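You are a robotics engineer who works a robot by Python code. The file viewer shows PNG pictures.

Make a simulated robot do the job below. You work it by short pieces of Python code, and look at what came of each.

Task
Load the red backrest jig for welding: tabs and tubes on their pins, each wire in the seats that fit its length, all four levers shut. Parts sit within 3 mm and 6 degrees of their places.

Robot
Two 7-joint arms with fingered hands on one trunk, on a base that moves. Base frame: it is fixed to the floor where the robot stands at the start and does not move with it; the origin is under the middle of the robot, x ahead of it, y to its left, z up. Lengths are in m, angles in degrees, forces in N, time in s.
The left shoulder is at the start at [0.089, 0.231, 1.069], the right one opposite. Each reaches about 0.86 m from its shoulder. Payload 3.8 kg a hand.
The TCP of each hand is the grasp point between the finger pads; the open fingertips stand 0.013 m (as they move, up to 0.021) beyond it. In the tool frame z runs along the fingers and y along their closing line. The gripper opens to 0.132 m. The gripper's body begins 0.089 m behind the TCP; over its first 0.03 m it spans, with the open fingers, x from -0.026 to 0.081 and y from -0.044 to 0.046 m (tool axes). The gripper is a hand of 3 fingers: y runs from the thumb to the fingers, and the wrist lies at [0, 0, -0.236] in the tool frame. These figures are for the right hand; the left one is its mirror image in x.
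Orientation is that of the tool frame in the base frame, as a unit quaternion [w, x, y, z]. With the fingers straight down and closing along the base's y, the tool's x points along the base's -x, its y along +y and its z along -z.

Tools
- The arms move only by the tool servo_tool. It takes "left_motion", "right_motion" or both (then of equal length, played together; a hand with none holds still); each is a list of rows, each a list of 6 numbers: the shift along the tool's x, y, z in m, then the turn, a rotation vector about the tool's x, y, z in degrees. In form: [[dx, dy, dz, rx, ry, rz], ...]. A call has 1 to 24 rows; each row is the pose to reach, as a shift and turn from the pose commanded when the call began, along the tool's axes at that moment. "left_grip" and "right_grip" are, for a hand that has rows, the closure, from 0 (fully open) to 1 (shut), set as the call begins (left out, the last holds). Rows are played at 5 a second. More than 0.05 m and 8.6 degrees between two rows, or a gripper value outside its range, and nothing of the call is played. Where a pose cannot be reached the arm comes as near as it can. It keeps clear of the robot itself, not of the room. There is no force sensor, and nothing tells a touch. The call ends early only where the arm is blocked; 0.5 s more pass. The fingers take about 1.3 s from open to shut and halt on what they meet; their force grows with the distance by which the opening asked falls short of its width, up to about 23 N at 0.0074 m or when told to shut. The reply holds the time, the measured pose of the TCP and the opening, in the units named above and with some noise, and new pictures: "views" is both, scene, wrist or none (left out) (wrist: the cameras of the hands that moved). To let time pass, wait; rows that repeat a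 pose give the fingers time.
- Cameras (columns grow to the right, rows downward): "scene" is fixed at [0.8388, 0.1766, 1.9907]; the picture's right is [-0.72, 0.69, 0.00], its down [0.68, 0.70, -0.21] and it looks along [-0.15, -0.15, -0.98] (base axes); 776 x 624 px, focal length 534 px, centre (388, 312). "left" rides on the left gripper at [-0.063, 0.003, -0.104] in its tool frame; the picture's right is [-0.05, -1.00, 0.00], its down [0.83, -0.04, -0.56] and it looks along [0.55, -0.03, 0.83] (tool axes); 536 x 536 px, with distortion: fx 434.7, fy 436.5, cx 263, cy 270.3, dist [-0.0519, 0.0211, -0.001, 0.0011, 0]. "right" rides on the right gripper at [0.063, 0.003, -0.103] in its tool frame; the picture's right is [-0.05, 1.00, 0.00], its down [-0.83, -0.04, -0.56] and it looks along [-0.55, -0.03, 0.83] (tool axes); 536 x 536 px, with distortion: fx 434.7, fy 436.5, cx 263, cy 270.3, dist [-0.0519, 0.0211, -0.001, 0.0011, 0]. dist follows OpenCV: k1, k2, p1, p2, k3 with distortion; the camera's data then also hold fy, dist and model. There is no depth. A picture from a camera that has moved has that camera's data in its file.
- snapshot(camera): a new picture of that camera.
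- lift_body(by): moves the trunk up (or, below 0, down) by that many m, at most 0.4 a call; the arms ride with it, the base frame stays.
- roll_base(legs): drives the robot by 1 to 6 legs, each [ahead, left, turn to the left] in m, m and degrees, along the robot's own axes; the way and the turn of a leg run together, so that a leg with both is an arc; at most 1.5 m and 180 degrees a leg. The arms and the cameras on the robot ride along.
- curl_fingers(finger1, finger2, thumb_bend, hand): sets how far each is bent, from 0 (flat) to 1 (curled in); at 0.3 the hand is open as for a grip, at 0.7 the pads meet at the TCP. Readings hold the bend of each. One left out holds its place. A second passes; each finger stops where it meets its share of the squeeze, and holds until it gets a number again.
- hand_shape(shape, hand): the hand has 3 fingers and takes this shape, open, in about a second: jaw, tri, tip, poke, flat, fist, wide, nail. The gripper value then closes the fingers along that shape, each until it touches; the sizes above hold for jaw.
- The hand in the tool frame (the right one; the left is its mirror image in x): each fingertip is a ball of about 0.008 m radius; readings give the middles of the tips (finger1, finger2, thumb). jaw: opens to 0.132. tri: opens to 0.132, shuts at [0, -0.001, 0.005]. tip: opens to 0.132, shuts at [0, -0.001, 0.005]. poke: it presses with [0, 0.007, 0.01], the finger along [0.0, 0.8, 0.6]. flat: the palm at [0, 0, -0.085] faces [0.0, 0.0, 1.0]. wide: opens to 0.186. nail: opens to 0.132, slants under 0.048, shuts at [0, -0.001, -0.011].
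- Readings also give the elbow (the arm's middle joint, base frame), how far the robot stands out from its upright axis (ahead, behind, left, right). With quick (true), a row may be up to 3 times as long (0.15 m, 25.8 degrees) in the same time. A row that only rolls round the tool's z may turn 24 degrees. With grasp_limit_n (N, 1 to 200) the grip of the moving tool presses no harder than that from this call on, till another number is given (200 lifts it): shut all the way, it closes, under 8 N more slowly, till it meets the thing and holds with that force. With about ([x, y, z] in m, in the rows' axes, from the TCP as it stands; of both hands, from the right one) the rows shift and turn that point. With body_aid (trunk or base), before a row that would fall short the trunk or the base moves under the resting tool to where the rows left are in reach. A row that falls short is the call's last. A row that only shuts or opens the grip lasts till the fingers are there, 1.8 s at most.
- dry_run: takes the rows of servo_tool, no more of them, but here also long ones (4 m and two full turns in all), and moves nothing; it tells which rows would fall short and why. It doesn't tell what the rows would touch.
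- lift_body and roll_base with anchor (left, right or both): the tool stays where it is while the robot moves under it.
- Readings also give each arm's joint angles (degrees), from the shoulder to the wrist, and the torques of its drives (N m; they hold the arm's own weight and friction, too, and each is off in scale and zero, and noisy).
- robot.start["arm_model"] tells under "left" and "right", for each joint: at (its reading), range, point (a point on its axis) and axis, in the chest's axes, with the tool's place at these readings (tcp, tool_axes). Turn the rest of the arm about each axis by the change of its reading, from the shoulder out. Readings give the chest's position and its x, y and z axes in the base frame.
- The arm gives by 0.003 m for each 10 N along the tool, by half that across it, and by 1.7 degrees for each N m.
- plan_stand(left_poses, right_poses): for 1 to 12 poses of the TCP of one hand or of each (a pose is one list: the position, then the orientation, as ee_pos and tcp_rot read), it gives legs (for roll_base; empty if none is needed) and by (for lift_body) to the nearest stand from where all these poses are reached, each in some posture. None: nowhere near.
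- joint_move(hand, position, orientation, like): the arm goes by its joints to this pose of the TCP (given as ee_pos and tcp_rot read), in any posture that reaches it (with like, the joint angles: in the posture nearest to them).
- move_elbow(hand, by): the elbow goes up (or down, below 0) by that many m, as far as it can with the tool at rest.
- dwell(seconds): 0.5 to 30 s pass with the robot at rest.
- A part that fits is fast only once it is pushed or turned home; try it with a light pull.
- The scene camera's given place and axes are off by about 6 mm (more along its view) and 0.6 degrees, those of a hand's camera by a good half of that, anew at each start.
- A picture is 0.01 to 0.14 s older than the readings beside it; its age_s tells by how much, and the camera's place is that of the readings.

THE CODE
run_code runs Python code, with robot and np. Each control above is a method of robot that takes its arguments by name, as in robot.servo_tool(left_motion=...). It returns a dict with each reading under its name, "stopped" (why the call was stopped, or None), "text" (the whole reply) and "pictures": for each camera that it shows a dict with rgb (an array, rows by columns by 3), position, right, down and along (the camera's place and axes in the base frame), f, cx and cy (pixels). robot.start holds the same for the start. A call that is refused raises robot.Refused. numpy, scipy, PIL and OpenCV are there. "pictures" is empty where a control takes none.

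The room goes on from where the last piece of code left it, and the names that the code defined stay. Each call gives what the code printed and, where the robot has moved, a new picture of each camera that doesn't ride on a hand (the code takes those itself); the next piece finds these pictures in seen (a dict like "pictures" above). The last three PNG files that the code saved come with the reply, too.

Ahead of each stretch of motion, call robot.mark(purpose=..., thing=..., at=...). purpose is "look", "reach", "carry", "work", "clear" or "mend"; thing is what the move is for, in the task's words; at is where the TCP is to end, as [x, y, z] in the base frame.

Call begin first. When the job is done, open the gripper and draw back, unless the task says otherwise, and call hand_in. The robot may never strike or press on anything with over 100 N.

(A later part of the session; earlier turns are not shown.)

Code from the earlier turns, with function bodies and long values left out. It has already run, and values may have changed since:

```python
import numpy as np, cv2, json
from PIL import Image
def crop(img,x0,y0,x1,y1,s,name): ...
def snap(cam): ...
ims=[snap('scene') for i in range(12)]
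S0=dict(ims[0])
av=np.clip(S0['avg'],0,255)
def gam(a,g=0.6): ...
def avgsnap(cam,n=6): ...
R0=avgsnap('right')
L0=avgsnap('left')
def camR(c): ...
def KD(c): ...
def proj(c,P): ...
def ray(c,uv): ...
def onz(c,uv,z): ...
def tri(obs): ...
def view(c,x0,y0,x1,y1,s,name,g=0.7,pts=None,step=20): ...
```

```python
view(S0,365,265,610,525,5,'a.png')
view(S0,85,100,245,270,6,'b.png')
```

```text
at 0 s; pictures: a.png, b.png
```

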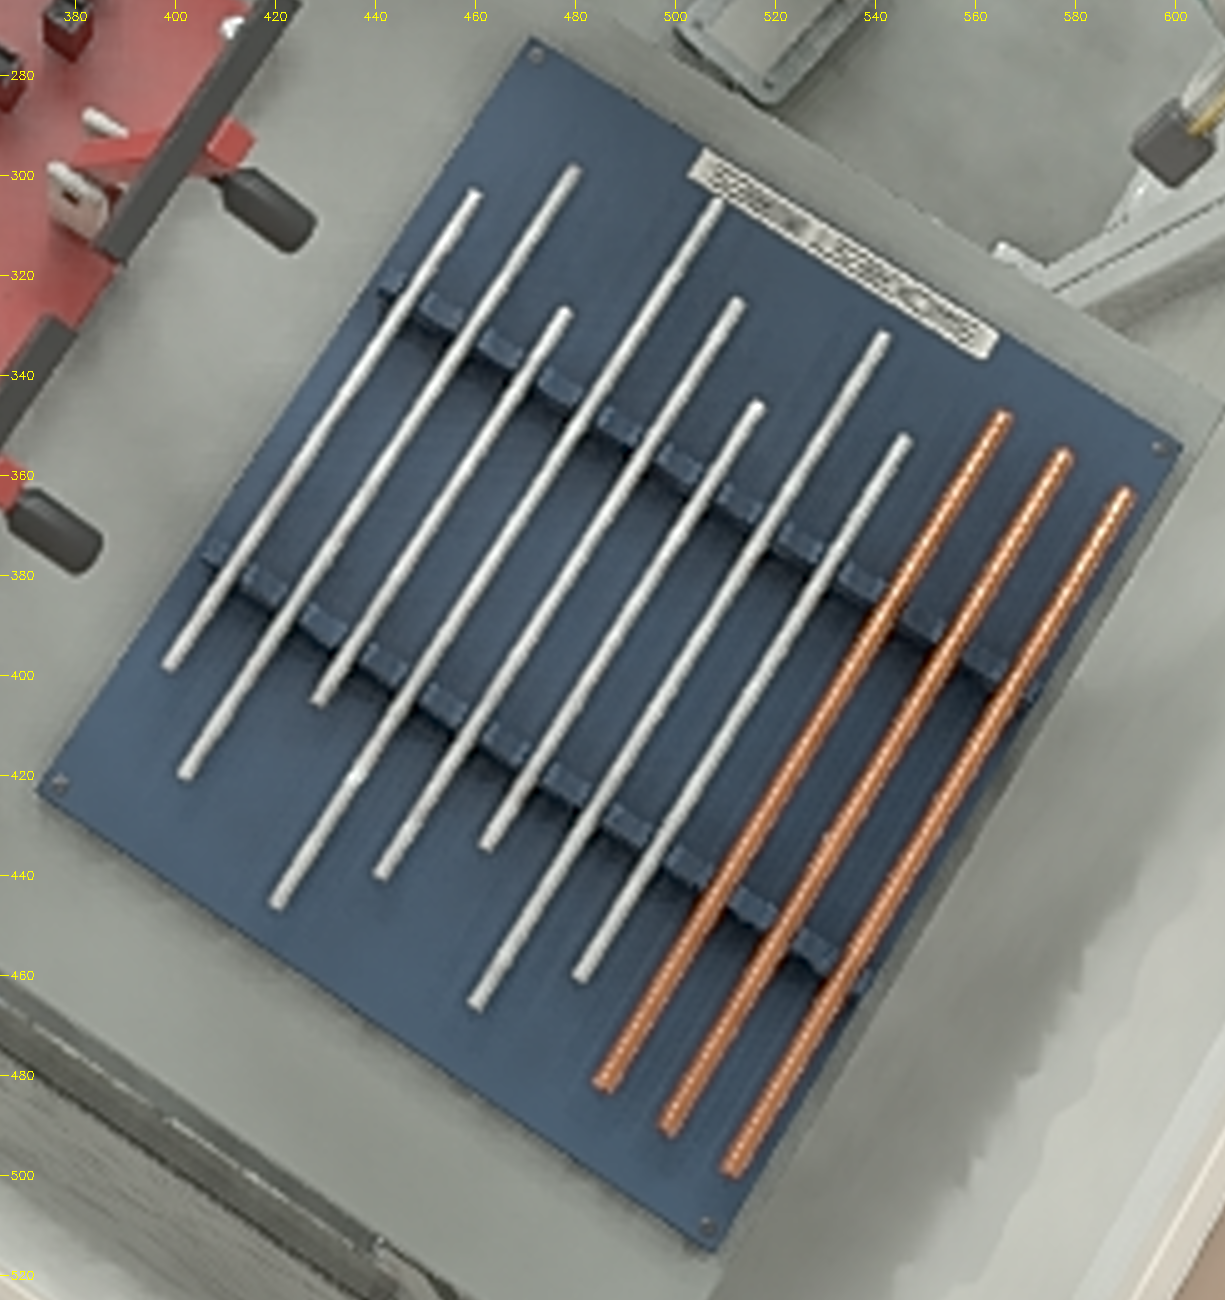

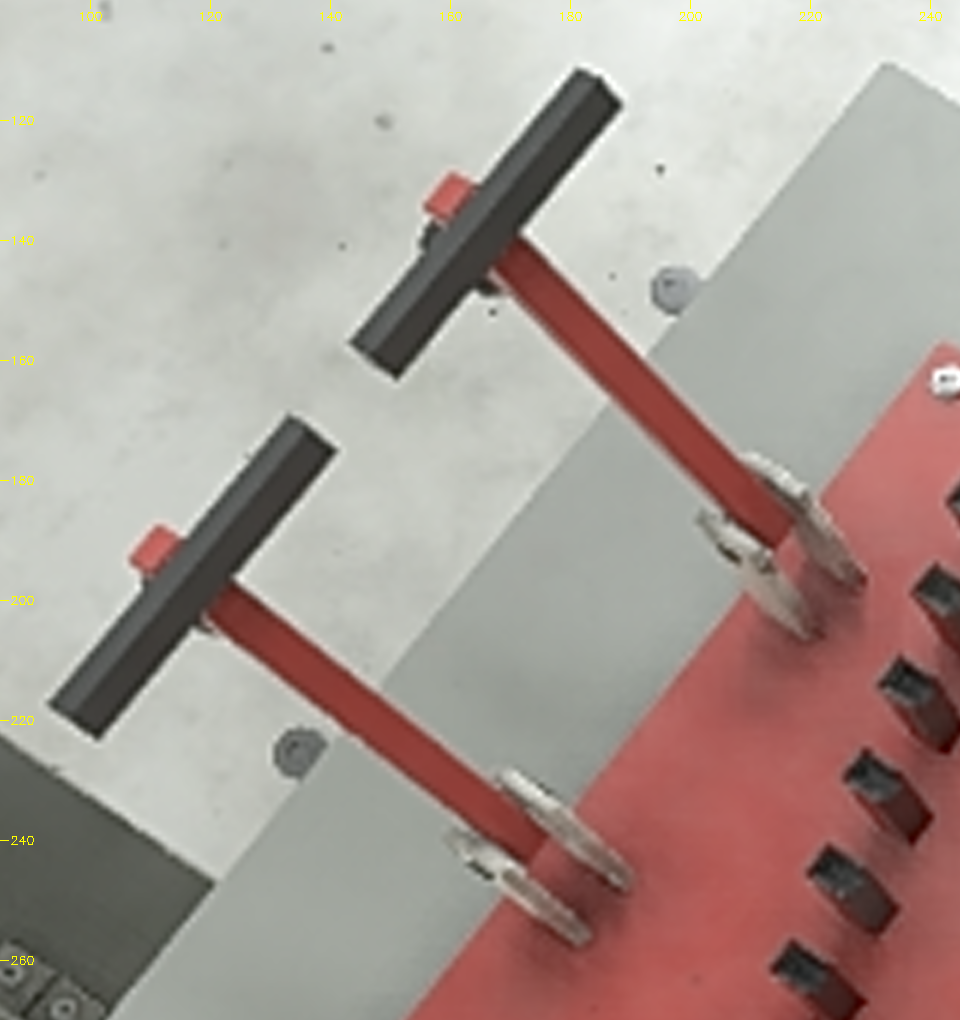

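```python
pairs={
'tray_nl':((399.5,218.7),(232,215)),
'tray_fl':((386,237.8),(249,262.5)),
'tube1':((379,214.3),(207.5,285.75)),
'tube2':((356.5,200),(146.75,300.25)),
'tabA_big':((329.3,186.5),(79.75,288.5)),
'tabA_sm':((323,182.3),(64.5,292.25)),
'tabB_big':((313,172.7),(33.25,294.25)),
'blkL_big':((356.5,242.7),(229.25,341.5)),
'blkL_sm':((350,238.3),(212.5,345.25)),
'blkR_big':((286,197.3),(65.5,376.25)),
'blkR_sm':((279.2,193.3),(51.25,379.5)),
'jig_nl':((412,270.5),(346,272.6)),
'jig_fr':((150.7,281),(96,504)),
'pinR':((225.2,313.8),(199.25,505)),
'pinL':((252.7,332.2),(247,497.5)),
'rack_nr':((472.2,275.8),(459.1,180.6)),
'w1n':((459.8,303.6),(482,257.7)),
'w1f':((398.8,398.4),(481.1,414.3)),
}
np.set_printoptions(precision=4,suppress=True,linewidth=150)
for k,(a,b) in pairs.items():
    P,e=tri([(S0,a),(R0,b)]); print(k,P,e)
print(tri([(S0,(472.2,275.8)),(L0,(486.3,15.7))]))
print(tri([(R0,(459.1,180.6)),(L0,(486.3,15.7))]))
print(tri([(S0,(597,354.2)),(L0,(108.7,85.3))]))
print(tri([(S0,(590.2,363)),(L0,(97.3,45.5))]))
```

```text
tray_nl [ 0.4862 -0.1458  0.8175] [array([1.7, 1.3]), array([-4.8,  1.7])]
tray_fl [ 0.5419 -0.1331  0.819 ] [array([1.8, 1.3]), array([-4.6,  1.6])]
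tube1 [ 0.5296 -0.1693  0.8746] [array([1.5, 1.4]), array([-4.6,  1.4])]
tube2 [ 0.543  -0.2296  0.8747] [array([1.1, 1.3]), array([-4.,  1.])]
tabA_big [ 0.5549 -0.3144  0.8326] [array([0.8, 1.2]), array([-3.2,  0.5])]
tabA_sm [ 0.5586 -0.3323  0.8331] [array([0.7, 1.2]), array([-3.2,  0.5])]
tabB_big [ 0.5591 -0.3671  0.8333] [array([0.6, 1.1]), array([-2.7,  0.3])]
blkL_big [ 0.6093 -0.1576  0.8659] [array([1.7, 1.5]), array([-4.5,  1.5])]
blkL_sm [ 0.613  -0.1754  0.8665] [array([1.5, 1.4]), array([-4. ,  1.3])]
blkR_big [ 0.6517 -0.3481  0.8668] [array([0.8, 1.3]), array([-3. ,  0.7])]
blkR_sm [ 0.6563 -0.3664  0.8667] [array([0.7, 1.2]), array([-2.8,  0.6])]
jig_nl [ 0.5546 -0.0326  0.8289] [array([2.5, 1.1]), array([-5.6,  2.4])]
jig_fr [ 0.9992 -0.4236  0.8297] [array([1.2, 1.6]), array([-2.7,  0.9])]
pinR [ 0.923  -0.2327  0.8746] [array([1.5, 1.6]), array([-3.1,  1.1])]
pinL [ 0.9064 -0.1614  0.8742] [array([1.8, 1.6]), array([-3.4,  1.3])]
rack_nr [0.4614 0.0695 0.8232] [array([3.1, 0.4]), array([-7. ,  4.1])]
w1n [0.5339 0.0975 0.8456] [array([3.3, 0.6]), array([-7.1,  3.4])]
w1f [0.7755 0.1525 0.8465] [array([2.9, 0.9]), array([-4.8,  1.7])]
(array([0.4576, 0.0612, 0.8001]), [array([ 0.1, -0.4]), array([-0.5, -1. ])])
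(array([0.4568, 0.0733, 0.8272]), [array([-0.5,  0.9]), array([-0.9,  1.1])])
(array([0.3867, 0.3849, 0.8047]), [array([1.7, 0.1]), array([ 2.8, -2.6])])
(array([0.4213, 0.3831, 0.8276]), [array([1.4, 0.2]), array([ 2.7, -2.1])])
at 0 s; pictures: none, as the robot has not moved
```

```python
from scipy.spatial.transform import Rotation as Rot
from scipy.optimize import least_squares
def corr(c,d):
    # d: 3 shift (camera axes, m), 3 turn (camera axes, rad)
    R=camR(c); o=dict(c)
    o['position']=np.array(c['position'])+R.T@d[:3]
    R2=(R.T@Rot.from_rotvec(d[3:6]).as_matrix()).T
    o['right'],o['down'],o['along']=R2
    return o
obs0=[(k,'S',a) for k,(a,b) in pairs.items()]+[(k,'R',b) for k,(a,b) in pairs.items()]
obs0+=[('rack_nr','L',(486.3,15.7)),('rack_nl','S',(597,354.2)),('rack_nl','L',(108.7,85.3)),('c3n','S',(590.2,363)),('c3n','L',(97.3,45.5)),
('c2n','S',(578,355.6)),('c2n','L',(133.3,38.3)),('c1n','S',(565.8,348)),('c1n','L',(169.7,30.5)),('w7n','S',(542,332)),('w7n','L',(246.7,18)),('w4n','S',(508.6,305.4)),('w4n','L',(365.7,12.3))]
C0={'S':S0,'R':R0,'L':L0}
names=sorted(set(o[0] for o in obs0))
X0=np.array([tri([(C0[c],uv) for k,c,uv in obs0 if k==n])[0] for n in names])
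same=[('tube1','tube2'),('tabA_big','tabB_big'),('tabA_big','tabA_sm'),('blkL_big','blkR_big'),('blkL_sm','blkR_sm'),('jig_nl','jig_fr'),('pinR','pinL'),('rack_nr','rack_nl'),('w1n','w1f'),('w1n','w7n'),('w1n','w4n'),('c1n','c3n'),('tray_nl','tray_fl')]
def res(x):
    cs={k:corr(C0[k],x[6*i:6*i+6]) for i,k in enumerate('SRL')}
    X=x[18:].reshape(-1,3); r=[]
    for k,c,uv in obs0: r+=list((proj(cs[c],X[names.index(k)])[0]-uv)/(0.3 if c=='S' else 0.6))
    r+=list(x[:6]/np.array([.004,.004,.009,.007,.007,.007]))+list(x[6:12]/np.array([.0025,.0025,.004,.004,.004,.004]))+list(x[12:18]/np.array([.0025,.0025,.004,.004,.004,.004]))
    for a,b in same: r.append((X[names.index(a),2]-X[names.index(b),2])/0.0003)
    return np.array(r)
s=least_squares(res,np.r_[np.zeros(18),X0.ravel()],x_scale=0.001)
print(s.cost,s.x[:18].reshape(3,6))
PT={n:s.x[18:].reshape(-1,3)[i] for i,n in enumerate(names)}
for n in names: print(n,PT[n])
Sc,Rc,Lc=[corr(C0[k],s.x[6*i:6*i+6]) for i,k in enumerate('SRL')]
d=PT['blkL_big']-PT['blkR_big'];print(np.degrees(np.arctan2(-d[0],d[1])))
d=PT['rack_nl']-PT['rack_nr'];print(np.degrees(np.arctan2(-d[0],d[1])))
print('wall feet',onz(Lc,[(215,135),(217,150),(264,347),(263,357),(255,380),(255,470),(195,115)],0.0))
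print('feet',onz(Sc,[(463,235),(480,250),(501,273),(520,287)],0.03), onz(Lc,[(295,140),(325,140),(368,143),(400,147)],0.03))
```

```text
7.158030791785071 [[ 0.0017 -0.0004  0.0058  0.0004  0.007  -0.0013]
 [-0.0018 -0.0003  0.0057 -0.001  -0.0017  0.0018]
 [-0.0016  0.0014 -0.005  -0.0002  0.0006 -0.0004]]
blkL_big [ 0.6029 -0.1543  0.8702]
blkL_sm [ 0.6065 -0.1719  0.8705]
blkR_big [ 0.6443 -0.3414  0.8703]
blkR_sm [ 0.6488 -0.3591  0.8706]
c1n [0.4358 0.3242 0.8468]
c2n [0.4288 0.3537 0.8452]
c3n [0.4226 0.3823 0.8468]
jig_fr [ 0.9883 -0.4173  0.8316]
jig_nl [ 0.5501 -0.0313  0.8316]
pinL [ 0.8978 -0.1591  0.8747]
pinR [ 0.914  -0.2295  0.8747]
rack_nl [0.3886 0.3844 0.8239]
rack_nr [0.4588 0.0704 0.8239]
tabA_big [ 0.5486 -0.3066  0.8403]
tabA_sm [ 0.5523 -0.3242  0.8403]
tabB_big [ 0.5529 -0.3583  0.8403]
tray_fl [ 0.5367 -0.13    0.8246]
tray_nl [ 0.4819 -0.1422  0.8246]
tube1 [ 0.5241 -0.1655  0.88  ]
tube2 [ 0.5372 -0.2244  0.88  ]
w1f [0.7703 0.152  0.8461]
w1n [0.5305 0.0978 0.8461]
w4n [0.456  0.1742 0.8461]
w7n [0.4471 0.2648 0.8461]
12.500200012251991
12.600077709479057
wall feet [[ 0.1015  0.3686  0.    ]
 [ 0.0587  0.3631  0.    ]
 [-0.7012  0.1866  0.    ]
 [-0.7548  0.1876  0.    ]
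 [-0.8872  0.2135  0.    ]
 [-1.5368  0.1865  0.    ]
 [ 0.1541  0.4235  0.    ]]
feet [[ 0.1081 -0.1421  0.03  ]
 [ 0.1044 -0.0541  0.03  ]
 [ 0.1127  0.0654  0.03  ]
 [ 0.1007  0.1533  0.03  ]] [[ 0.108   0.1446  0.03  ]
 [ 0.1126  0.0615  0.03  ]
 [ 0.1111 -0.0593  0.03  ]
 [ 0.1051 -0.1513  0.03  ]]
at 0 s; pictures: none, as the robot has not moved
```

```python
TH=np.radians(12.5)
RB=Rot.from_euler('z',TH).as_matrix()
def B(p): return np.array(p,float)@RB.T   # bench -> base
def U(p): return np.array(p,float)@RB     # base -> bench
for n in names: print(n,U(PT[n]))
def sp(x0,y0,s,pts): return [(x0+a/s,y0+b/s) for a,b in pts]
wn=sp(365,265,5,[(474,191),(575,168),(566,309),(718,200),(739,299),(759,401),(885,333),(906,435),(1004,411),(1065,450),(1126,488)])
wf=sp(365,265,5,[(168,668),(184,778),(316,704),(275,907),(380,879),(485,849),(474,1009),(580,980),(603,1089),(667,1133),(731,1174)])
for i in range(11):
    a=U(onz(Sc,wn[i],0.8461));b=U(onz(Sc,wf[i],0.8461));print(i+1,a,b,np.linalg.norm(a-b).round(4),(a+b)/2)
sR=sp(135,180,6,[(674,20),(637,108),(604,201),(568,292),(532,388),(496,482),(458,580),(422,678)])
sL=sp(280,245,6,[(592,130),(507,195),(423,260),(339,325),(253,392),(167,457),(82,524),(-8,590)])
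for z in [0.875]:
  for a,b in zip(sR,sL):
    a=U(onz(Sc,a,z));b=U(onz(Sc,b,z));print(a,b,np.linalg.norm(a-b).round(4),(a+b)/2)
cn=sp(225,145,6,[(210,195),(578,405),(936,655)]);cf=sp(135,180,6,[(448,795),(585,912),(755,1000)])
for a,b in zip(cn,cf):
    a=U(onz(Sc,a,.868));b=U(onz(Sc,b,.868));print(a,b,np.linalg.norm(a-b).round(4),(a+b)/2)
print('plate',U(onz(Sc,[(242,157),(142.7,283),(326,409)],0.828)))
print('table',U(onz(Sc,[(233,110.5),(100,276),(610,347),(497,545)],0.818)))
# top view
def topview(c,z,u0,u1,v0,v1,res,g=0.7):
    us=np.arange(u1,u0,-res);vs=np.arange(v1,v0,-res)
    UU,VV=np.meshgrid(us,vs,indexing='ij')
    P=B(np.c_[UU.ravel(),VV.ravel(),np.full(UU.size,z)])
    uv=proj(c,P).reshape(UU.shape+(2,)).astype(np.float32)
    img=gam(c['avg'] if 'avg' in c else c['rgb'].astype(float),g)
    return cv2.remap(img,uv[...,0],uv[...,1],cv2.INTER_CUBIC)
Image.fromarray(topview(Sc,0.828,0.3,1.1,-0.9,0.5,0.001)).save('a.png')
```

```text
blkL_big [ 0.5552 -0.2811  0.8702]
blkL_sm [ 0.5549 -0.299   0.8705]
blkR_big [ 0.5552 -0.4728  0.8703]
blkR_sm [ 0.5557 -0.4911  0.8706]
c1n [0.4957 0.2222 0.8468]
c2n [0.4952 0.2525 0.8452]
c3n [0.4954 0.2818 0.8468]
jig_fr [ 0.8745 -0.6213  0.8316]
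jig_nl [ 0.5302 -0.1497  0.8316]
pinL [ 0.842  -0.3497  0.8747]
pinR [ 0.8427 -0.4219  0.8747]
rack_nl [0.4626 0.2912 0.8239]
rack_nr [ 0.4631 -0.0306  0.8239]
tabA_big [ 0.4693 -0.418   0.8403]
tabA_sm [ 0.469  -0.4361  0.8403]
tabB_big [ 0.4622 -0.4695  0.8403]
tray_fl [ 0.4958 -0.2431  0.8246]
tray_nl [ 0.4397 -0.2431  0.8246]
tube1 [ 0.4759 -0.275   0.88  ]
tube2 [ 0.4759 -0.3353  0.88  ]
w1f [ 0.785  -0.0183  0.8461]
w1n [ 0.5391 -0.0194  0.8461]
w4n [0.4829 0.0714 0.8461]
w7n [0.4938 0.1618 0.8461]
1 [ 0.5385 -0.0203  0.8461] [ 0.7854 -0.0182  0.8461] 0.247 [ 0.662  -0.0192  0.8461]
2 [0.505  0.0112 0.8461] [0.8197 0.0124 0.8461] 0.3147 [0.6623 0.0118 0.8461]
3 [0.561  0.0409 0.8461] [0.7634 0.0419 0.8461] 0.2025 [0.6622 0.0414 0.8461]
4 [0.4825 0.0709 0.8461] [0.8425 0.0725 0.8461] 0.3601 [0.6625 0.0717 0.8461]
5 [0.5154 0.1012 0.8461] [0.8089 0.1027 0.8461] 0.2936 [0.6621 0.1019 0.8461]
6 [0.5491 0.1313 0.8461] [0.7745 0.1325 0.8461] 0.2254 [0.6618 0.1319 0.8461]
7 [0.4931 0.1617 0.8461] [0.8314 0.1627 0.8461] 0.3383 [0.6622 0.1622 0.8461]
8 [0.5267 0.1916 0.8461] [0.7974 0.1929 0.8461] 0.2707 [0.6621 0.1923 0.8461]
9 [0.4941 0.2216 0.8461] [0.8289 0.2232 0.8461] 0.3347 [0.6615 0.2224 0.8461]
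10 [0.4943 0.2518 0.8461] [0.8291 0.2539 0.8461] 0.3347 [0.6617 0.2529 0.8461]
11 [0.4941 0.2817 0.8461] [0.8283 0.2837 0.8461] 0.3342 [0.6612 0.2827 0.8461]
[ 0.577  -0.5625  0.875 ] [ 0.5752 -0.2094  0.875 ] 0.3531 [ 0.5761 -0.3859  0.875 ]
[ 0.6129 -0.5526  0.875 ] [ 0.6124 -0.2212  0.875 ] 0.3314 [ 0.6127 -0.3869  0.875 ]
[ 0.6491 -0.5405  0.875 ] [ 0.6491 -0.2326  0.875 ] 0.3079 [ 0.6491 -0.3866  0.875 ]
[ 0.6848 -0.53    0.875 ] [ 0.6854 -0.2439  0.875 ] 0.2861 [ 0.6851 -0.387   0.875 ]
[ 0.7216 -0.5184  0.875 ] [ 0.7224 -0.2553  0.875 ] 0.2631 [ 0.722  -0.3868  0.875 ]
[ 0.7573 -0.5074  0.875 ] [ 0.7584 -0.267   0.875 ] 0.2404 [ 0.7579 -0.3872  0.875 ]
[ 0.794  -0.4963  0.875 ] [ 0.7945 -0.2778  0.875 ] 0.2184 [ 0.7943 -0.387   0.875 ]
[ 0.8299 -0.4847  0.875 ] [ 0.831  -0.2902  0.875 ] 0.1944 [ 0.8304 -0.3875  0.875 ]
[ 0.5479 -0.5508  0.868 ] [ 0.8587 -0.4536  0.868 ] 0.3256 [ 0.7033 -0.5022  0.868 ]
[ 0.5399 -0.387   0.868 ] [ 0.8654 -0.3876  0.868 ] 0.3255 [ 0.7026 -0.3873  0.868 ]
[ 0.5469 -0.2223  0.868 ] [ 0.8574 -0.319   0.868 ] 0.3252 [ 0.7021 -0.2707  0.868 ]
plate [[ 0.5184 -0.6367  0.828 ]
 [ 0.8882 -0.6352  0.828 ]
 [ 0.8883 -0.135   0.828 ]]
table [[ 0.4288 -0.7348  0.818 ]
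 [ 0.9292 -0.7309  0.818 ]
 [ 0.4305  0.3085  0.818 ]
 [ 0.9192  0.3118  0.818 ]]
at 0 s; pictures: a.png
```

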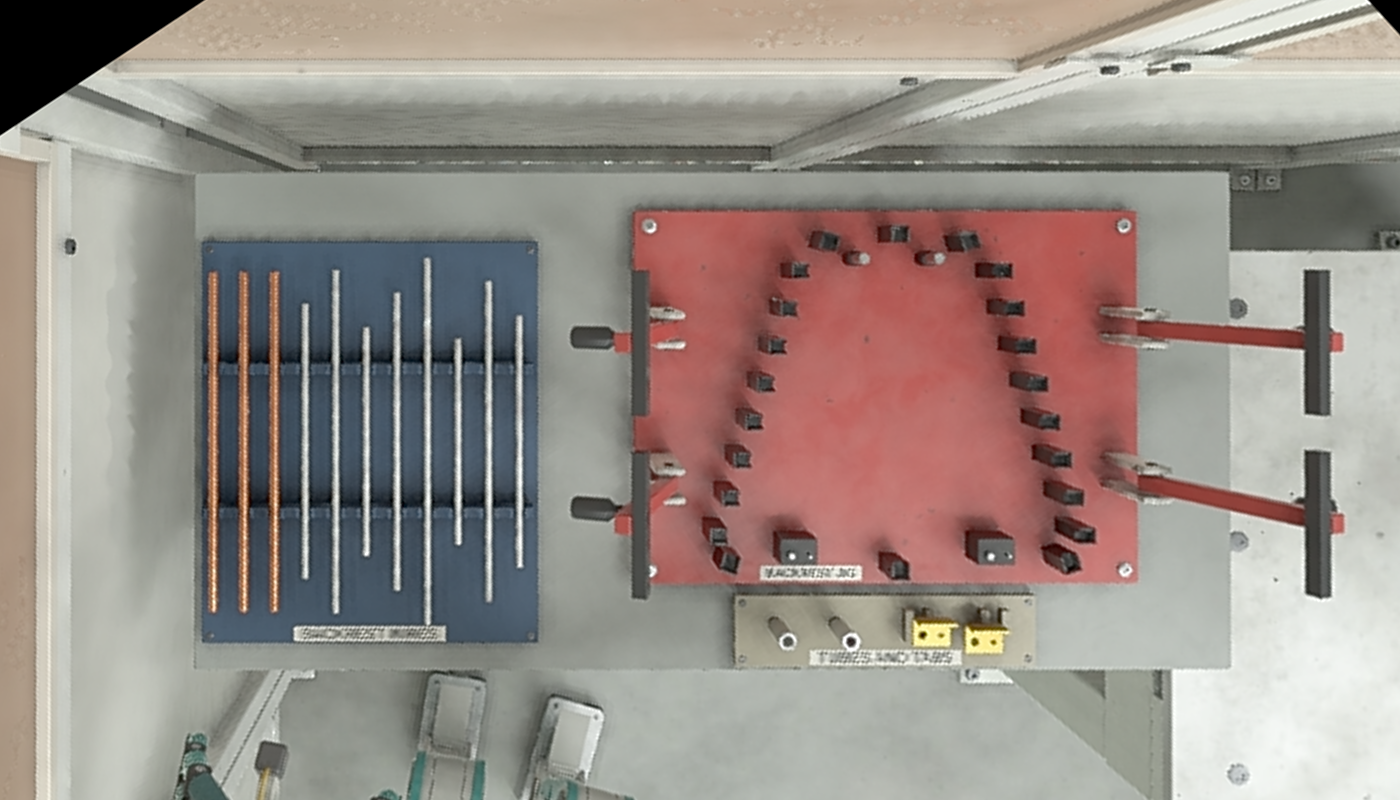

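```python
def T(obs): 
    P,e=tri(obs); return U(P),e
print('bar',T([(Sc,(420,261.3)),(Rc,(465.7,521.4))]),T([(Sc,(425.5,265.3)),(Rc,(479.4,512.9))]))
def onplane(c,uv,ax,val):
    d=U(ray(c,uv));o=U(c['position']);t=(val-o[ax])/d[:,ax];return np.squeeze(o+d*t[:,None])
for u in [0.60,0.605,0.61]: print('hinge near',onplane(Rc,(360.3,374.9),0,u))
for u in [0.74,0.745,0.75]: print('hinge far',onplane(Rc,(378.3,455.1),0,u))
print('plate foot',U(onz(Rc,[(338,334.3),(361,329),(357.5,413)],0.829)))
print('hinge scene',onplane(Sc,(379.2,303.8),2,0.895),onplane(Sc,(339.5,362),2,0.895))
print('knob',T([(Sc,(425.3,311.7)),(Rc,(498,452))]),T([(Sc,(410.5,302.5)),(Rc,(461,482))]))
print('knees',T([(Sc,(488,195)),(Lc,(427,205))]),T([(Sc,(540,240)),(Lc,(328,205))]))
am=robot.start['arm_model']
for h in am:
    P=np.array(am[h]['point']);A=np.array(am[h]['axis'])
    def isect(i,j):
        M=np.zeros((3,3));b=np.zeros(3)
        for k in (i,j):
            a=A[k]/np.linalg.norm(A[k]);m=np.eye(3)-np.outer(a,a);M+=m;b+=m@P[k]
        return np.linalg.solve(M,b)
    s_,e_,w_=isect(0,1),isect(2,3),isect(5,6)
    print(h,s_,isect(1,2),e_,isect(3,4),isect(4,5),w_,np.linalg.norm(P[3]-s_),np.linalg.norm(P[3]-w_),np.linalg.norm(w_-am[h]['tcp']))
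```

```text
bar (array([ 0.5731, -0.1177,  1.065 ]), [array([0.6, 0.2]), array([-1.7,  0.5])]) (array([ 0.5729, -0.1068,  1.0611]), [array([0.1, 0. ]), array([-0.2,  0.1])])
hinge near [ 0.6    -0.1589  0.9063]
hinge near [ 0.605  -0.1589  0.9019]
hinge near [ 0.61   -0.1588  0.8975]
hinge far [ 0.74   -0.1585  0.9059]
hinge far [ 0.745  -0.1584  0.9027]
hinge far [ 0.75   -0.1584  0.8996]
plate foot [[ 0.6139 -0.1724  0.829 ]
 [ 0.6132 -0.1458  0.829 ]
 [ 0.7594 -0.172   0.829 ]]
hinge scene [ 0.647  -0.1596  0.895 ] [ 0.7936 -0.1591  0.895 ]
knob (array([ 0.6291, -0.0641,  0.9905]), [array([0.3, 0.1]), array([-0.7,  0.2])]) (array([ 0.634 , -0.0981,  1.0073]), [array([-0.8, -0.3]), array([ 2. , -0.6])])
knees (array([ 0.0502, -0.1413,  0.3647]), [array([-0.8,  1. ]), array([-0. ,  1.9])]) (array([0.1062, 0.0761, 0.4031]), [array([-0.5,  0.6]), array([0. , 1.2])])
left [0.0236 0.234  0.0286] [0.0271 0.2312 0.0378] [0.126  0.0061 0.2468] [0.1335 0.0081 0.2688] [0.1671 0.249  0.441 ] [0.1671 0.249  0.441 ] 0.332959972507883 0.29904463036807377 0.23640129789367617
right [ 0.0272 -0.2347  0.0263] [ 0.0344 -0.2326  0.0332] [ 0.2019 -0.3783  0.2675] [ 0.2073 -0.3694  0.2896] [ 0.132  -0.1039  0.4019] [ 0.1321 -0.1039  0.4019] 0.3318631162144354 0.29902690787558184 0.23631399539473533
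at 0 s; pictures: none, as the robot has not moved
```

```python
RDOWN=np.diag([-1.,1,-1])
def Rt(yaw,tilt_x=0,tilt_y=0):
    # tool orientation in base: fingers down, yaw (deg) about vertical from bench axes, then tilts about tool axes
    return RB@Rot.from_euler('z',yaw,degrees=True).as_matrix()@RDOWN@Rot.from_euler('xy',[tilt_x,tilt_y],degrees=True).as_matrix()
def quat(R):
    q=Rot.from_matrix(R).as_quat();return [q[3],q[0],q[1],q[2]]
def q2R(q): return Rot.from_quat([q[1],q[2],q[3],q[0]]).as_matrix()
def pose(p,R): return [float(x) for x in list(B(p))+quat(R)]
print('chest front',T([(Sc,(545,148)),(Lc,(385,345))]))
for yaw in [0,180]:
  for y2 in [90,-90]:
    lp=[pose((0.662,0.283,0.85),Rt(yaw)),pose((0.662,-0.02,0.85),Rt(yaw)),pose((0.83,-0.36,0.875),Rt(y2)),pose((0.576,-0.36,0.875),Rt(y2)),pose((0.70,-0.50,0.865),Rt(yaw)),pose((0.66,-0.12,1.11),Rt(yaw))]
    r=robot.plan_stand(left_poses=lp); print(yaw,y2,r['text'] if 'text' in r else r)
rp=[pose((0.476,-0.275,0.87),Rt(0)),pose((0.462,-0.479,0.85),Rt(0)),pose((0.842,-0.35,0.92),Rt(0)),pose((0.555,-0.29,0.88),Rt(0))]
r=robot.plan_stand(right_poses=rp); print(r)
r=robot.plan_stand(right_poses=rp,left_poses=lp); print(r)
```

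```text
chest front (array([-0.0696, -0.025 ,  0.6122]), [array([15.8, -0.7]), array([ 18. , -14.2])])
0 90 legs: [[0.3, -0.225, 0.0], [0.0, 0.0, -15.0]]
by: 0.0
0 -90 legs: [[0.3, -0.225, 0.0], [0.0, 0.0, -15.0]]
by: 0.0
180 90 legs: [[0.3, -0.225, 0.0], [0.0, 0.0, -15.0]]
by: 0.0
180 -90 legs: [[0.3, -0.225, 0.0], [0.0, 0.0, -15.0]]
by: 0.0
{'stopped': None, 'text': 'legs: [[0.225, -0.075, 0.0], [0.0, 0.0, 15.0]]\nby: -0.1', 'legs': [[0.225, -0.075, 0.0], [0.0, 0.0, 15.0]], 'by': -0.1, 'pictures': {}}
{'stopped': None, 'text': 'legs: None\nby: None', 'legs': None, 'by': None, 'pictures': {}}
at 0 s; pictures: scene
```

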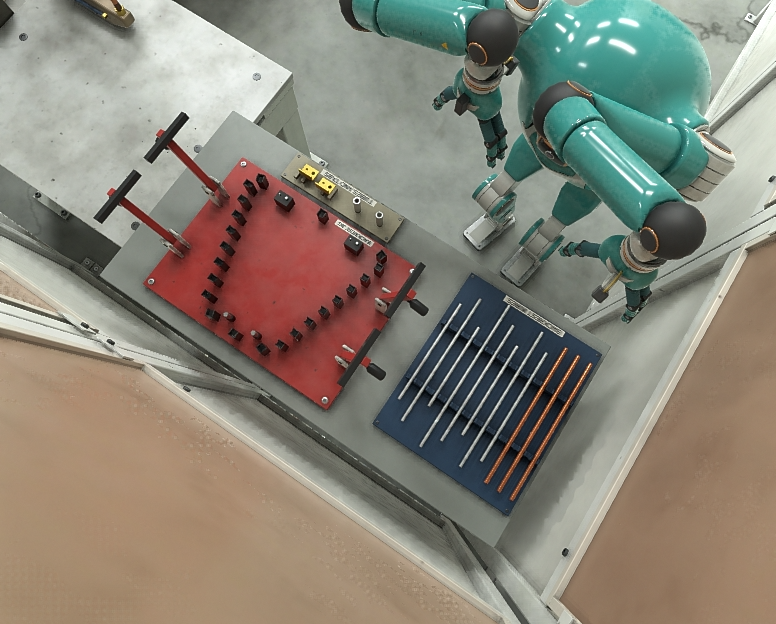

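```python
print('bench feet',U(onz(Rc,[(447,20),(447,38),(536,40),(536,62),(90,130),(103,145),(0,205),(5,222),(75,222),(108,214)],0.04)))
print('plate on floor',U(onz(Rc,[(0,15),(30,70),(0,80)],0.0)))
print('scene floor bracket',U(onz(Sc,[(310,152),(327,163),(324,167)],0.0)))
print('white table', [U(onz(Sc,[(292,73),(215,0),(120,247)],z)) for z in (0.7,0.75,0.8)])
st=robot.start
pts=[st['chest position'],[0.089,0.231,1.069],[0.089,-0.231,1.069],st['left_elbow'],st['right_elbow'],[0,0,0.82],[0.1,0,0.82],[0.2,0,0.82],[0.1,0,1.0],[0.2,0,1.0]]
view(S0,400,0,776,340,3,'a.png',pts=proj(Sc,pts),step=40)
view(R0,0,0,536,260,2.4,'b.png',step=40)
pl=[[x,0,z] for z in (0.7,0.82,0.95,1.1) for x in (0,0.05,0.1,0.15)]
print(proj(Lc,pl))
view(L0,150,100,536,536,2.4,'c.png',step=40,pts=proj(Lc,pl))
```

```text
bench feet [[ 0.4532  0.2339  0.04  ]
 [ 0.4921  0.2318  0.04  ]
 [ 0.5528  0.4411  0.04  ]
 [ 0.604   0.4439  0.04  ]
 [ 0.4573 -0.6974  0.04  ]
 [ 0.5039 -0.6824  0.04  ]
 [ 0.5793 -1.0635  0.04  ]
 [ 0.6327 -1.0821  0.04  ]
 [ 0.6926 -0.8735  0.04  ]
 [ 0.6962 -0.7641  0.04  ]]
plate on floor [[ 0.1499 -0.7966  0.    ]
 [ 0.2803 -0.7933  0.    ]
 [ 0.2788 -0.8832  0.    ]]
scene floor bracket [[ 0.1062 -0.8705  0.    ]
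 [ 0.1077 -0.7852  0.    ]
 [ 0.1289 -0.7851  0.    ]]
white table [array([[ 0.2052, -0.7441,  0.7   ],
       [ 0.1369, -1.0603,  0.7   ],
       [ 0.8504, -0.8116,  0.7   ]]), array([[ 0.2305, -0.7155,  0.75  ],
       [ 0.1648, -1.0194,  0.75  ],
       [ 0.8506, -0.7803,  0.75  ]]), array([[ 0.2557, -0.6869,  0.8   ],
       [ 0.1927, -0.9785,  0.8   ],
       [ 0.8508, -0.7491,  0.8   ]])]
[[402.5474 337.1667]
 [409.9678 313.3572]
 [417.9745 287.4942]
 [426.6304 259.3326]
 [424.9171 395.2719]
 [434.7494 370.3454]
 [445.5221 342.8364]
 [457.3602 312.3605]
 [458.4888 482.9719]
 [472.5873 457.943 ]
 [488.4114 429.6573]
 [506.2702 397.4709]
 [520.7953 644.2326]
 [544.7045 623.639 ]
 [572.7915 599.4181]
 [606.252  570.5253]]
at 0 s; pictures: a.png, b.png, c.png
```

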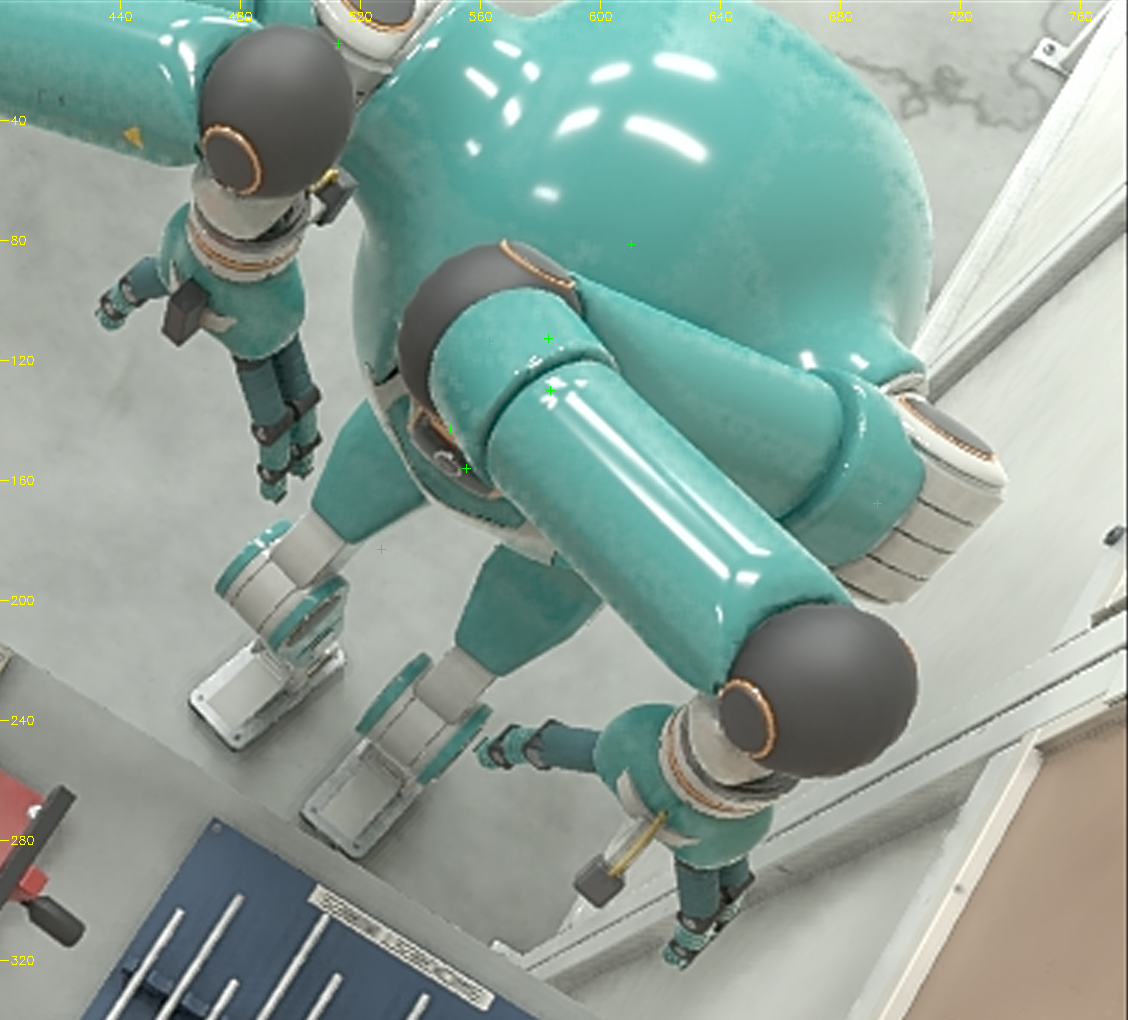

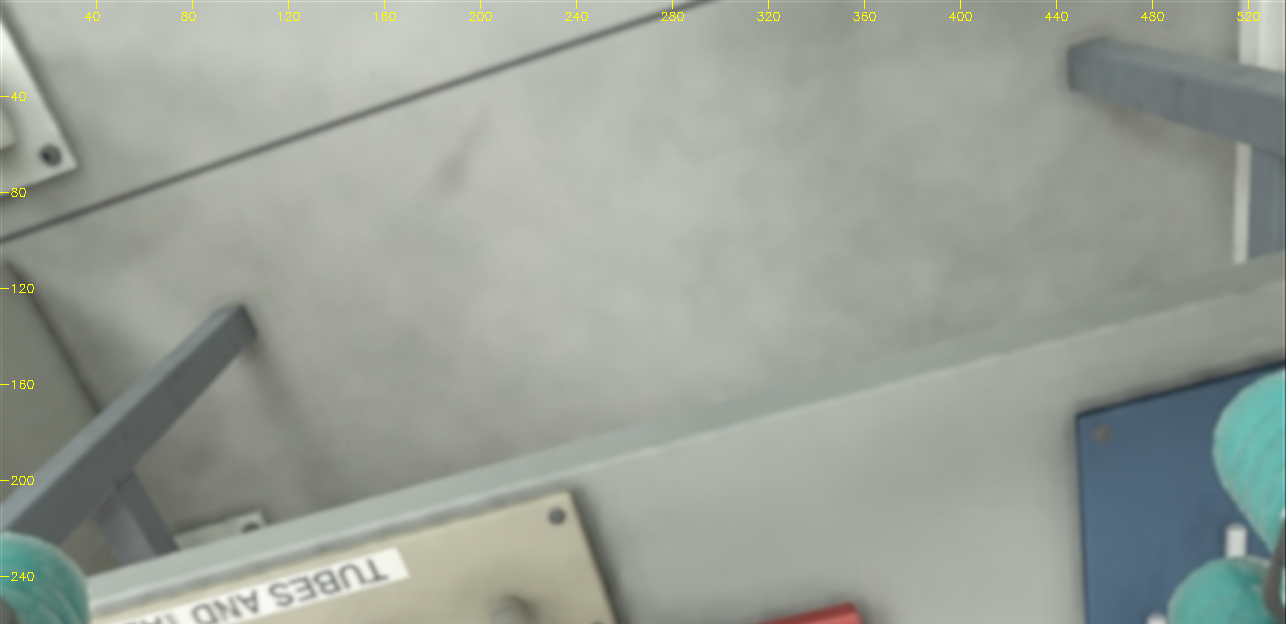

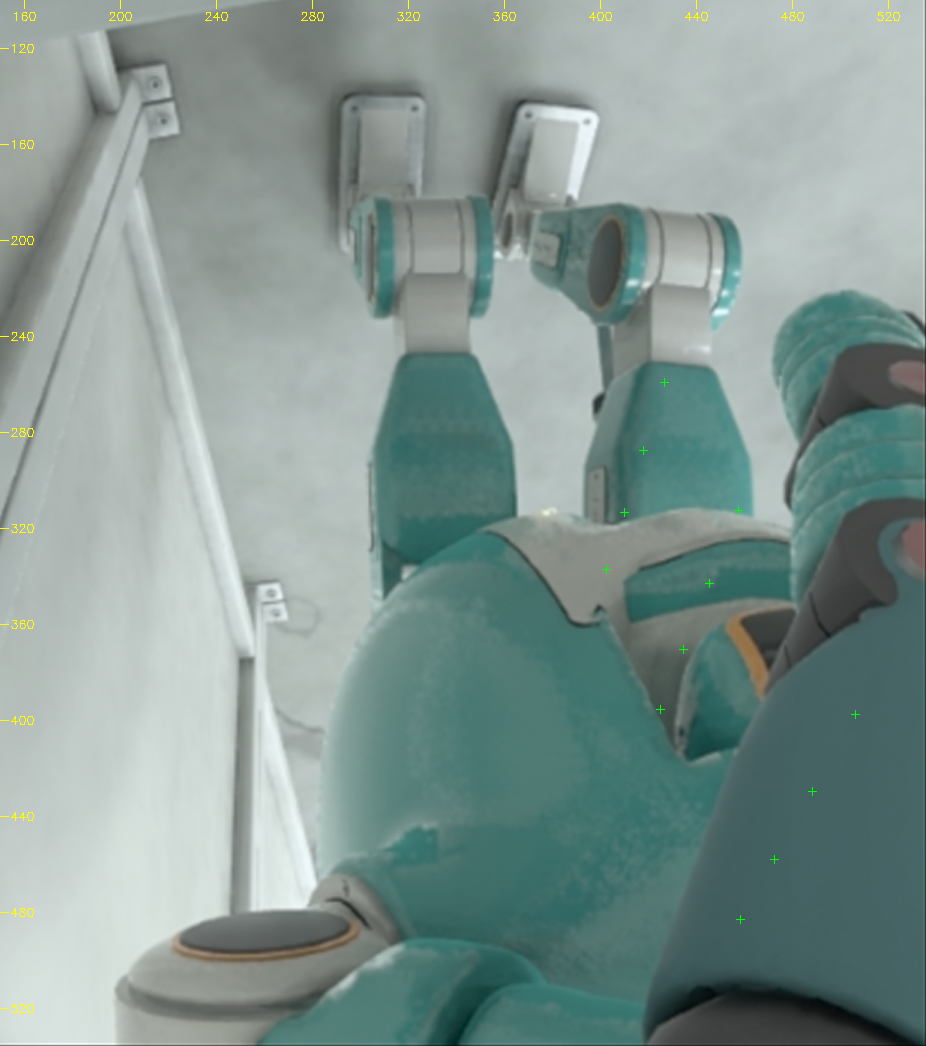

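```python
class Arm:
    def __init__(s,h):
        m=am[h]; s.h=h; s.q0=np.radians(m['at']); s.P=np.array(m['point']); s.A=np.array(m['axis']); s.A/=np.linalg.norm(s.A,axis=1,keepdims=True)
        s.tcp=np.array(m['tcp']); Rr=np.array(m['tool_axes']).T; u,_,vt=np.linalg.svd(Rr); s.R=u@vt; s.lim=np.radians(m['range'])
    def fk(s,q):
        R=np.eye(3);t=np.zeros(3);Ps=[];As=[]
        for i in range(7):
            Ps.append(R@s.P[i]+t);As.append(R@s.A[i])
            Ri=cv2.Rodrigues(s.A[i]*(q[i]-s.q0[i]))[0]
            t=t+R@(s.P[i]-Ri@s.P[i]);R=R@Ri
        return R@s.tcp+t,R@s.R,np.array(Ps),np.array(As)
    def jac(s,q):
        p,R,Ps,As=s.fk(q); return p,R,Ps,As,np.vstack([np.cross(As,p-Ps).T,As.T])
    def ik(s,p,R,q,it=60,null=0.0,qn=None):
        q=q.copy(); mid=s.lim.mean(1) if qn is None else qn
        for k in range(it):
            pp,RR,Ps,As,J=s.jac(q)
            e=np.r_[p-pp,cv2.Rodrigues(R@RR.T)[0].ravel()*0.3];J=J.copy();J[3:]*=0.3
            if np.linalg.norm(e)<2e-4 and (null==0 or k>5): break
            free=np.ones(7,bool)
            for _ in range(3):
                Jf=J*free; Ji=Jf.T@np.linalg.inv(Jf@Jf.T+1e-4*np.eye(6)); dq=Ji@e
                if null: dq+=(np.diag(free*1.)-Ji@Jf)@((mid-q)*null)
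                bad=((q<=s.lim[:,0]+1e-6)&(dq<0))|((q>=s.lim[:,1]-1e-6)&(dq>0))
                if not bad.any(): break
                free&=~bad
            dq*=min(1,0.3/max(1e-9,np.abs(dq).max()))
            q=np.clip(q+dq,s.lim[:,0],s.lim[:,1])
        return q,np.linalg.norm(e)
ARM={h:Arm(h) for h in am}
CH_R=np.array(st['chest axes']).T; CH_p=np.array(st['chest position'])
def chest_in_bench(u,v,hd):
    Rz=Rot.from_euler('z',hd,degrees=True).as_matrix(); return Rz@CH_p+[u,v,0],Rz@CH_R
def Rb(yaw,tx=0,ty=0): return RB.T@Rt(yaw,tx,ty)
p,R,Ps,As=ARM['left'].fk(np.radians(st['left_joint angles'])); print(CH_R@p+CH_p, CH_R@R)
rng=np.random.default_rng(0)
def sols(h,stand,p,R,n=30):
    cp,cR=chest_in_bench(*stand);a=ARM[h];out=[]
    for i in range(n):
        q0=a.lim[:,0]+rng.random(7)*(a.lim[:,1]-a.lim[:,0])
        q,e=a.ik(cR.T@(np.array(p)-cp),cR.T@R,q0)
        if e<1e-3:
            el=cR@a.fk(q)[2][3]+cp; out.append((np.degrees(q),el))
    return out
stand=(0.235,-0.31,-10)
for p,R in [((0.662,0.283,0.85),Rb(0)),((0.83,-0.36,0.875),Rb(90)),((0.576,-0.36,0.875),Rb(90)),((0.66,-0.12,1.11),Rb(45))]:
    print(p)
    for q,el in sorted(sols('left',stand,p,R,30),key=lambda x:(x[0][5]>0,x[0][4])): print('  ',q.round(0),el.round(2))
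```

```text
[0.4055 0.2493 1.1165] [[-1.     -0.0002 -0.001 ]
 [-0.0002  1.     -0.0003]
 [ 0.001  -0.0003 -1.    ]]
(0.662, 0.283, 0.85)
   [ 102.   43.   94.   90.  -80. -107.   -8.] [ 0.67 -0.    1.  ]
   [  94.   42.   90.   90.  -73. -114.   -6.] [0.66 0.01 0.97]
   [ 156.  135. -123.   89.   88.  -96.   85.] [0.37 0.23 1.06]
   [-19.  84.  55.  87.  88. -99.  88.] [0.37 0.24 1.04]
   [   4.   75.   52.   88. -107.  115.  -95.] [0.39 0.23 0.97]
   [   0.   76.   52.   88. -104.  112.  -94.] [0.39 0.23 0.98]
   [-15.  83.  55.  87. -93. 101. -92.] [0.37 0.24 1.03]
   [ 145.  133. -118.   89.  -87.   90.  -95.] [0.37 0.23 1.08]
   [-31.  87.  60.  86. -86.  92. -93.] [0.37 0.24 1.07]
   [-32.  87.  60.  86. -85.  92. -93.] [0.37 0.24 1.08]
   [ 141.  132. -117.   89.  -85.   89.  -95.] [0.37 0.23 1.09]
   [-40.  89.  64.  86. -82.  88. -93.] [0.37 0.24 1.09]
   [-66.  92.  78.  85. -72.  78. -95.] [0.37 0.23 1.14]
   [-66.  92.  78.  85. -72.  78. -95.] [0.37 0.23 1.14]
   [-66.  92.  78.  85. -72.  78. -96.] [0.37 0.23 1.14]
   [ 165.   65.  125.   88.   29.   50. -162.] [0.57 0.06 1.26]
   [ 156.   60.  123.   89.   43.   55. -171.] [0.6  0.03 1.24]
(0.83, -0.36, 0.875)
   [145. -23. 120.  72. -98. -90. 172.] [ 0.53 -0.37  1.11]
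   [145. -23. 120.  72. -98. -90. 172.] [ 0.53 -0.37  1.11]
   [145. -23. 120.  72. -98. -90. 172.] [ 0.53 -0.37  1.11]
   [145. -23. 120.  72. -98. -90. 172.] [ 0.53 -0.37  1.11]
   [ 105.   32.  -42.   71.   69. -113. -115.] [ 0.69 -0.12  1.  ]
   [ 105.   32.  -44.   72.   71. -112. -115.] [ 0.69 -0.12  1.01]
   [ 109.   36.  -52.   72.   78. -107. -113.] [ 0.69 -0.11  1.03]
   [ 124.   42.  -82.   72.  100.  -89. -113.] [ 0.69 -0.1   1.11]
   [ 146.   38. -122.   72.  133.  -68. -124.] [ 0.65 -0.14  1.2 ]
   [ 104.   31.  -40.   71. -113.  115.   64.] [ 0.68 -0.12  1.  ]
   [ 106.   33.  -46.   72. -108.  111.   65.] [ 0.69 -0.12  1.01]
   [122.  42. -78.  72. -82.  91.  67.] [ 0.69 -0.1   1.1 ]
   [127.  42. -88.  72. -75.  86.  66.] [ 0.68 -0.1   1.12]
   [132.  42. -95.  72. -70.  82.  65.] [ 0.68 -0.1   1.14]
   [156. -14. 146.  71.  63.  76.  -3.] [ 0.54 -0.35  1.17]
(0.576, -0.36, 0.875)
   [119.  44. -69. 124.  99. -93. -62.] [ 0.69 -0.08  1.09]
   [ 167.   40. -121.  124.  127.  -47.  -82.] [ 0.58 -0.13  1.3 ]
   [108.  38. -57. 124. -86. 105. 119.] [ 0.69 -0.1   1.03]
   [123.  45. -73. 125. -79.  89. 117.] [ 0.69 -0.08  1.11]
   [127.  46. -78. 125. -78.  85. 116.] [ 0.68 -0.08  1.13]
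   [ 163.   42. -116.  124.  -57.   51.  101.] [ 0.6  -0.12  1.29]
(0.66, -0.12, 1.11)
   [ 168.  -14.   99.  109. -130. -107.   78.] [ 0.49 -0.34  1.24]
   [ 158.  -14.   87.  109. -127. -115.   72.] [ 0.52 -0.34  1.21]
   [ 158.  -14.   86.  109. -126. -115.   72.] [ 0.52 -0.34  1.21]
   [ 158.  -14.   86.  109. -126. -115.   72.] [ 0.52 -0.34  1.2 ]
   [ 158.  -14.   86.  109. -126. -115.   72.] [ 0.52 -0.34  1.2 ]
   [ 146.   88.  -71.  109.  127. -115. -153.] [0.56 0.12 1.2 ]
   [ 160.   89.  -89.  109.  128. -111. -157.] [0.54 0.12 1.22]
   [  18.  138.   43.  100.  139. -100. -172.] [0.47 0.1  1.27]
   [146.  88. -71. 109. -53. 115.  27.] [0.56 0.12 1.2 ]
   [146.  88. -72. 109. -53. 115.  27.] [0.56 0.12 1.2 ]
   [148.  89. -73. 109. -53. 115.  27.] [0.56 0.12 1.21]
   [149.  89. -75. 109. -53. 114.  26.] [0.55 0.12 1.21]
   [-13. 132.  82.  99. -51. 111.  19.] [0.52 0.11 1.22]
   [ -4. 132.  71.  99. -48. 108.  16.] [0.51 0.11 1.24]
   [ 27. 144.  28. 101. -35.  95.   1.] [0.44 0.08 1.3 ]
   [ 170.  -13.  101.  109.   49.  106. -100.] [ 0.48 -0.34  1.25]
   [ 163.  -14.   93.  109.   52.  111. -105.] [ 0.5  -0.34  1.22]
   [ 160.  -14.   90.  109.   53.  113. -107.] [ 0.51 -0.34  1.21]
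   [ 159.  -14.   88.  109.   53.  114. -107.] [ 0.52 -0.34  1.21]
   [ 158.  -14.   86.  109.   54.  115. -108.] [ 0.52 -0.34  1.2 ]
at 0 s; pictures: none, as the robot has not moved
```

```python
rs=[robot.snapshot(camera='left') for i in range(8)]
print('noise',np.std([r['left_ee_pos'] for r in rs],0),np.std([r['left_tcp_rot'] for r in rs],0),np.std([r['left_fingertips'] for r in rs],0).mean(),np.std([r['robot x, y, heading'] for r in rs],0), np.std([r['pictures']['left']['position'] for r in rs],0))
print(rs[0]['text'])
robot.mark(purpose='reach',thing='tab',at=[float(x) for x in B((0.48,-0.48,0.95))])
r=robot.lift_body(by=0.12)
print(r['text'])
```

```text
Traceback (most recent call last):
  File "code13", line 3, in <module>
    print('noise',np.std([r['left_ee_pos'] for r in rs],0),np.std([r['left_tcp_rot'] for r in rs],0),np.std([r['left_fingertips'] for r in rs],0).mean(),np.std([r['robot x, y, heading'] for r in rs],0), np.std([r['pictures']['left']['position'] for r in rs],0))
                          ~^^^^^^^^^^^^^^^
KeyError: 'left_ee_pos'
at 0 s; pictures: none, as the robot has not moved
```

```python
print(rs[0].keys(), rs[0]['text'])
print(np.array([r['pictures']['left']['position'] for r in rs]),np.array([r['pictures']['left']['along'] for r in rs]))
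robot.mark(purpose='reach',thing='tab',at=[float(x) for x in B((0.48,-0.48,0.95))])
r=robot.lift_body(by=0.12)
print(r['text'])
```

```text
dict_keys(['stopped', 'text', 'taken', 'pictures']) taken
[[0.4686 0.252  1.2215]
 [0.4686 0.252  1.2215]
 [0.4686 0.252  1.2215]
 [0.4686 0.252  1.2215]
 [0.4686 0.252  1.2215]
 [0.4686 0.252  1.2215]
 [0.4686 0.252  1.2215]
 [0.4686 0.252  1.2215]] [[-0.5545 -0.0297 -0.8317]
 [-0.5545 -0.0297 -0.8317]
 [-0.5545 -0.0297 -0.8317]
 [-0.5545 -0.0297 -0.8317]
 [-0.5545 -0.0297 -0.8317]
 [-0.5545 -0.0297 -0.8317]
 [-0.5545 -0.0297 -0.8317]
 [-0.5545 -0.0297 -0.8317]]
clock: 2.0
left_ee_pos: [0.4103, 0.2494, 1.2346]
left_tcp_rot: [-0.003, -0.001, 1.0, 0.002]
left_opening: 0.1321
left_shape: jaw
left_bend: [0.3, 0.3, 0.3]
left_fingertips: [[-0.0124, 0.0739, 0.0052], [0.0117, 0.0739, 0.005], [-0.0006, -0.0746, 0.0039]]
left_joint angles: [139.8, -13.4, 97.2, 94.7, -116.9, -115.1, 30.3]
left_joint torques: [8.83, 7.17, -7.98, -1.77, -0.14, -0.04, -0.12]
left_elbow: [0.2528, 0.0328, 1.3296]
right_ee_pos: [0.36, -0.105, 1.2177]
right_tcp_rot: [-0.001, 0.001, 1.0, 0.001]
right_opening: 0.132
right_shape: jaw
right_bend: [0.3, 0.3, 0.3]
right_fingertips: [[0.0127, 0.0735, 0.0046], [-0.0116, 0.0745, 0.0046], [0.0003, -0.0751, 0.0037]]
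right_joint angles: [113.1, 53.7, -50.4, 102.6, 118.9, -115.1, -5.3]
right_joint torques: [13.88, 3.62, 6.45, -2.42, 0.05, -0.09, -0.1]
right_elbow: [0.3075, -0.3645, 1.3152]
trunk travel left (down, up): [-0.47, 0.012]
robot x, y, heading: [-0.001, 0.0039, -0.1]
stands out: [0.498, 0.28, 0.332, 0.434]
chest position: [-0.0056, -0.0006, 1.1728]
chest axes: [[0.9828, 0.0001, -0.1845], [0.0, 1.0, 0.0001], [0.1845, -0.0001, 0.9828]]
at 2 s; pictures: scene
```

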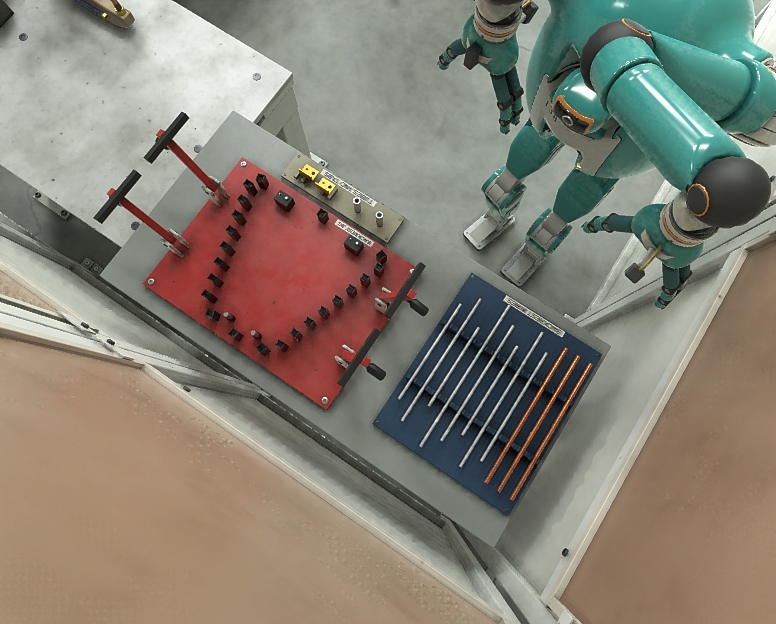

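```python
ST=r
CH_R=np.array(r['chest axes']).T; CH_p=np.array(r['chest position'])
R1=avgsnap('right',4);L1=avgsnap('left',4);S1=avgsnap('scene',4)
print({k:v for k,v in R1.items() if k not in('rgb','avg')})
dS,dR,dL=s.x[:6].copy(),s.x[6:12].copy(),s.x[12:18].copy()
pl=[[x,0,z] for z in (0.82,0.95,1.1) for x in (0,0.05,0.1,0.15,0.2)]
view(L1,0,0,536,536,2,'a.png',step=40,pts=proj(corr(L1,dL),pl))
view(R1,0,0,536,536,2,'b.png',step=40,pts=proj(corr(R1,dR),np.array(list(PT.values()))))
view(S1,440,0,776,300,3,'c.png',step=20,pts=proj(Sc,pl))
```

```text
{'position': array([ 0.2967, -0.1014,  1.322 ]), 'right': array([ 0.0523,  0.9987, -0.0001]), 'down': array([ 0.8313, -0.0435,  0.5541]), 'along': array([ 0.5534, -0.0291, -0.8325]), 'f': 434.7, 'cx': 263.0, 'cy': 270.3, 'fy': 436.5, 'dist': array([-0.0519,  0.0211, -0.001 ,  0.0011,  0.    ]), 'model': 'radial', 'age_s': 0.039}
at 2 s; pictures: a.png, b.png, c.png
```

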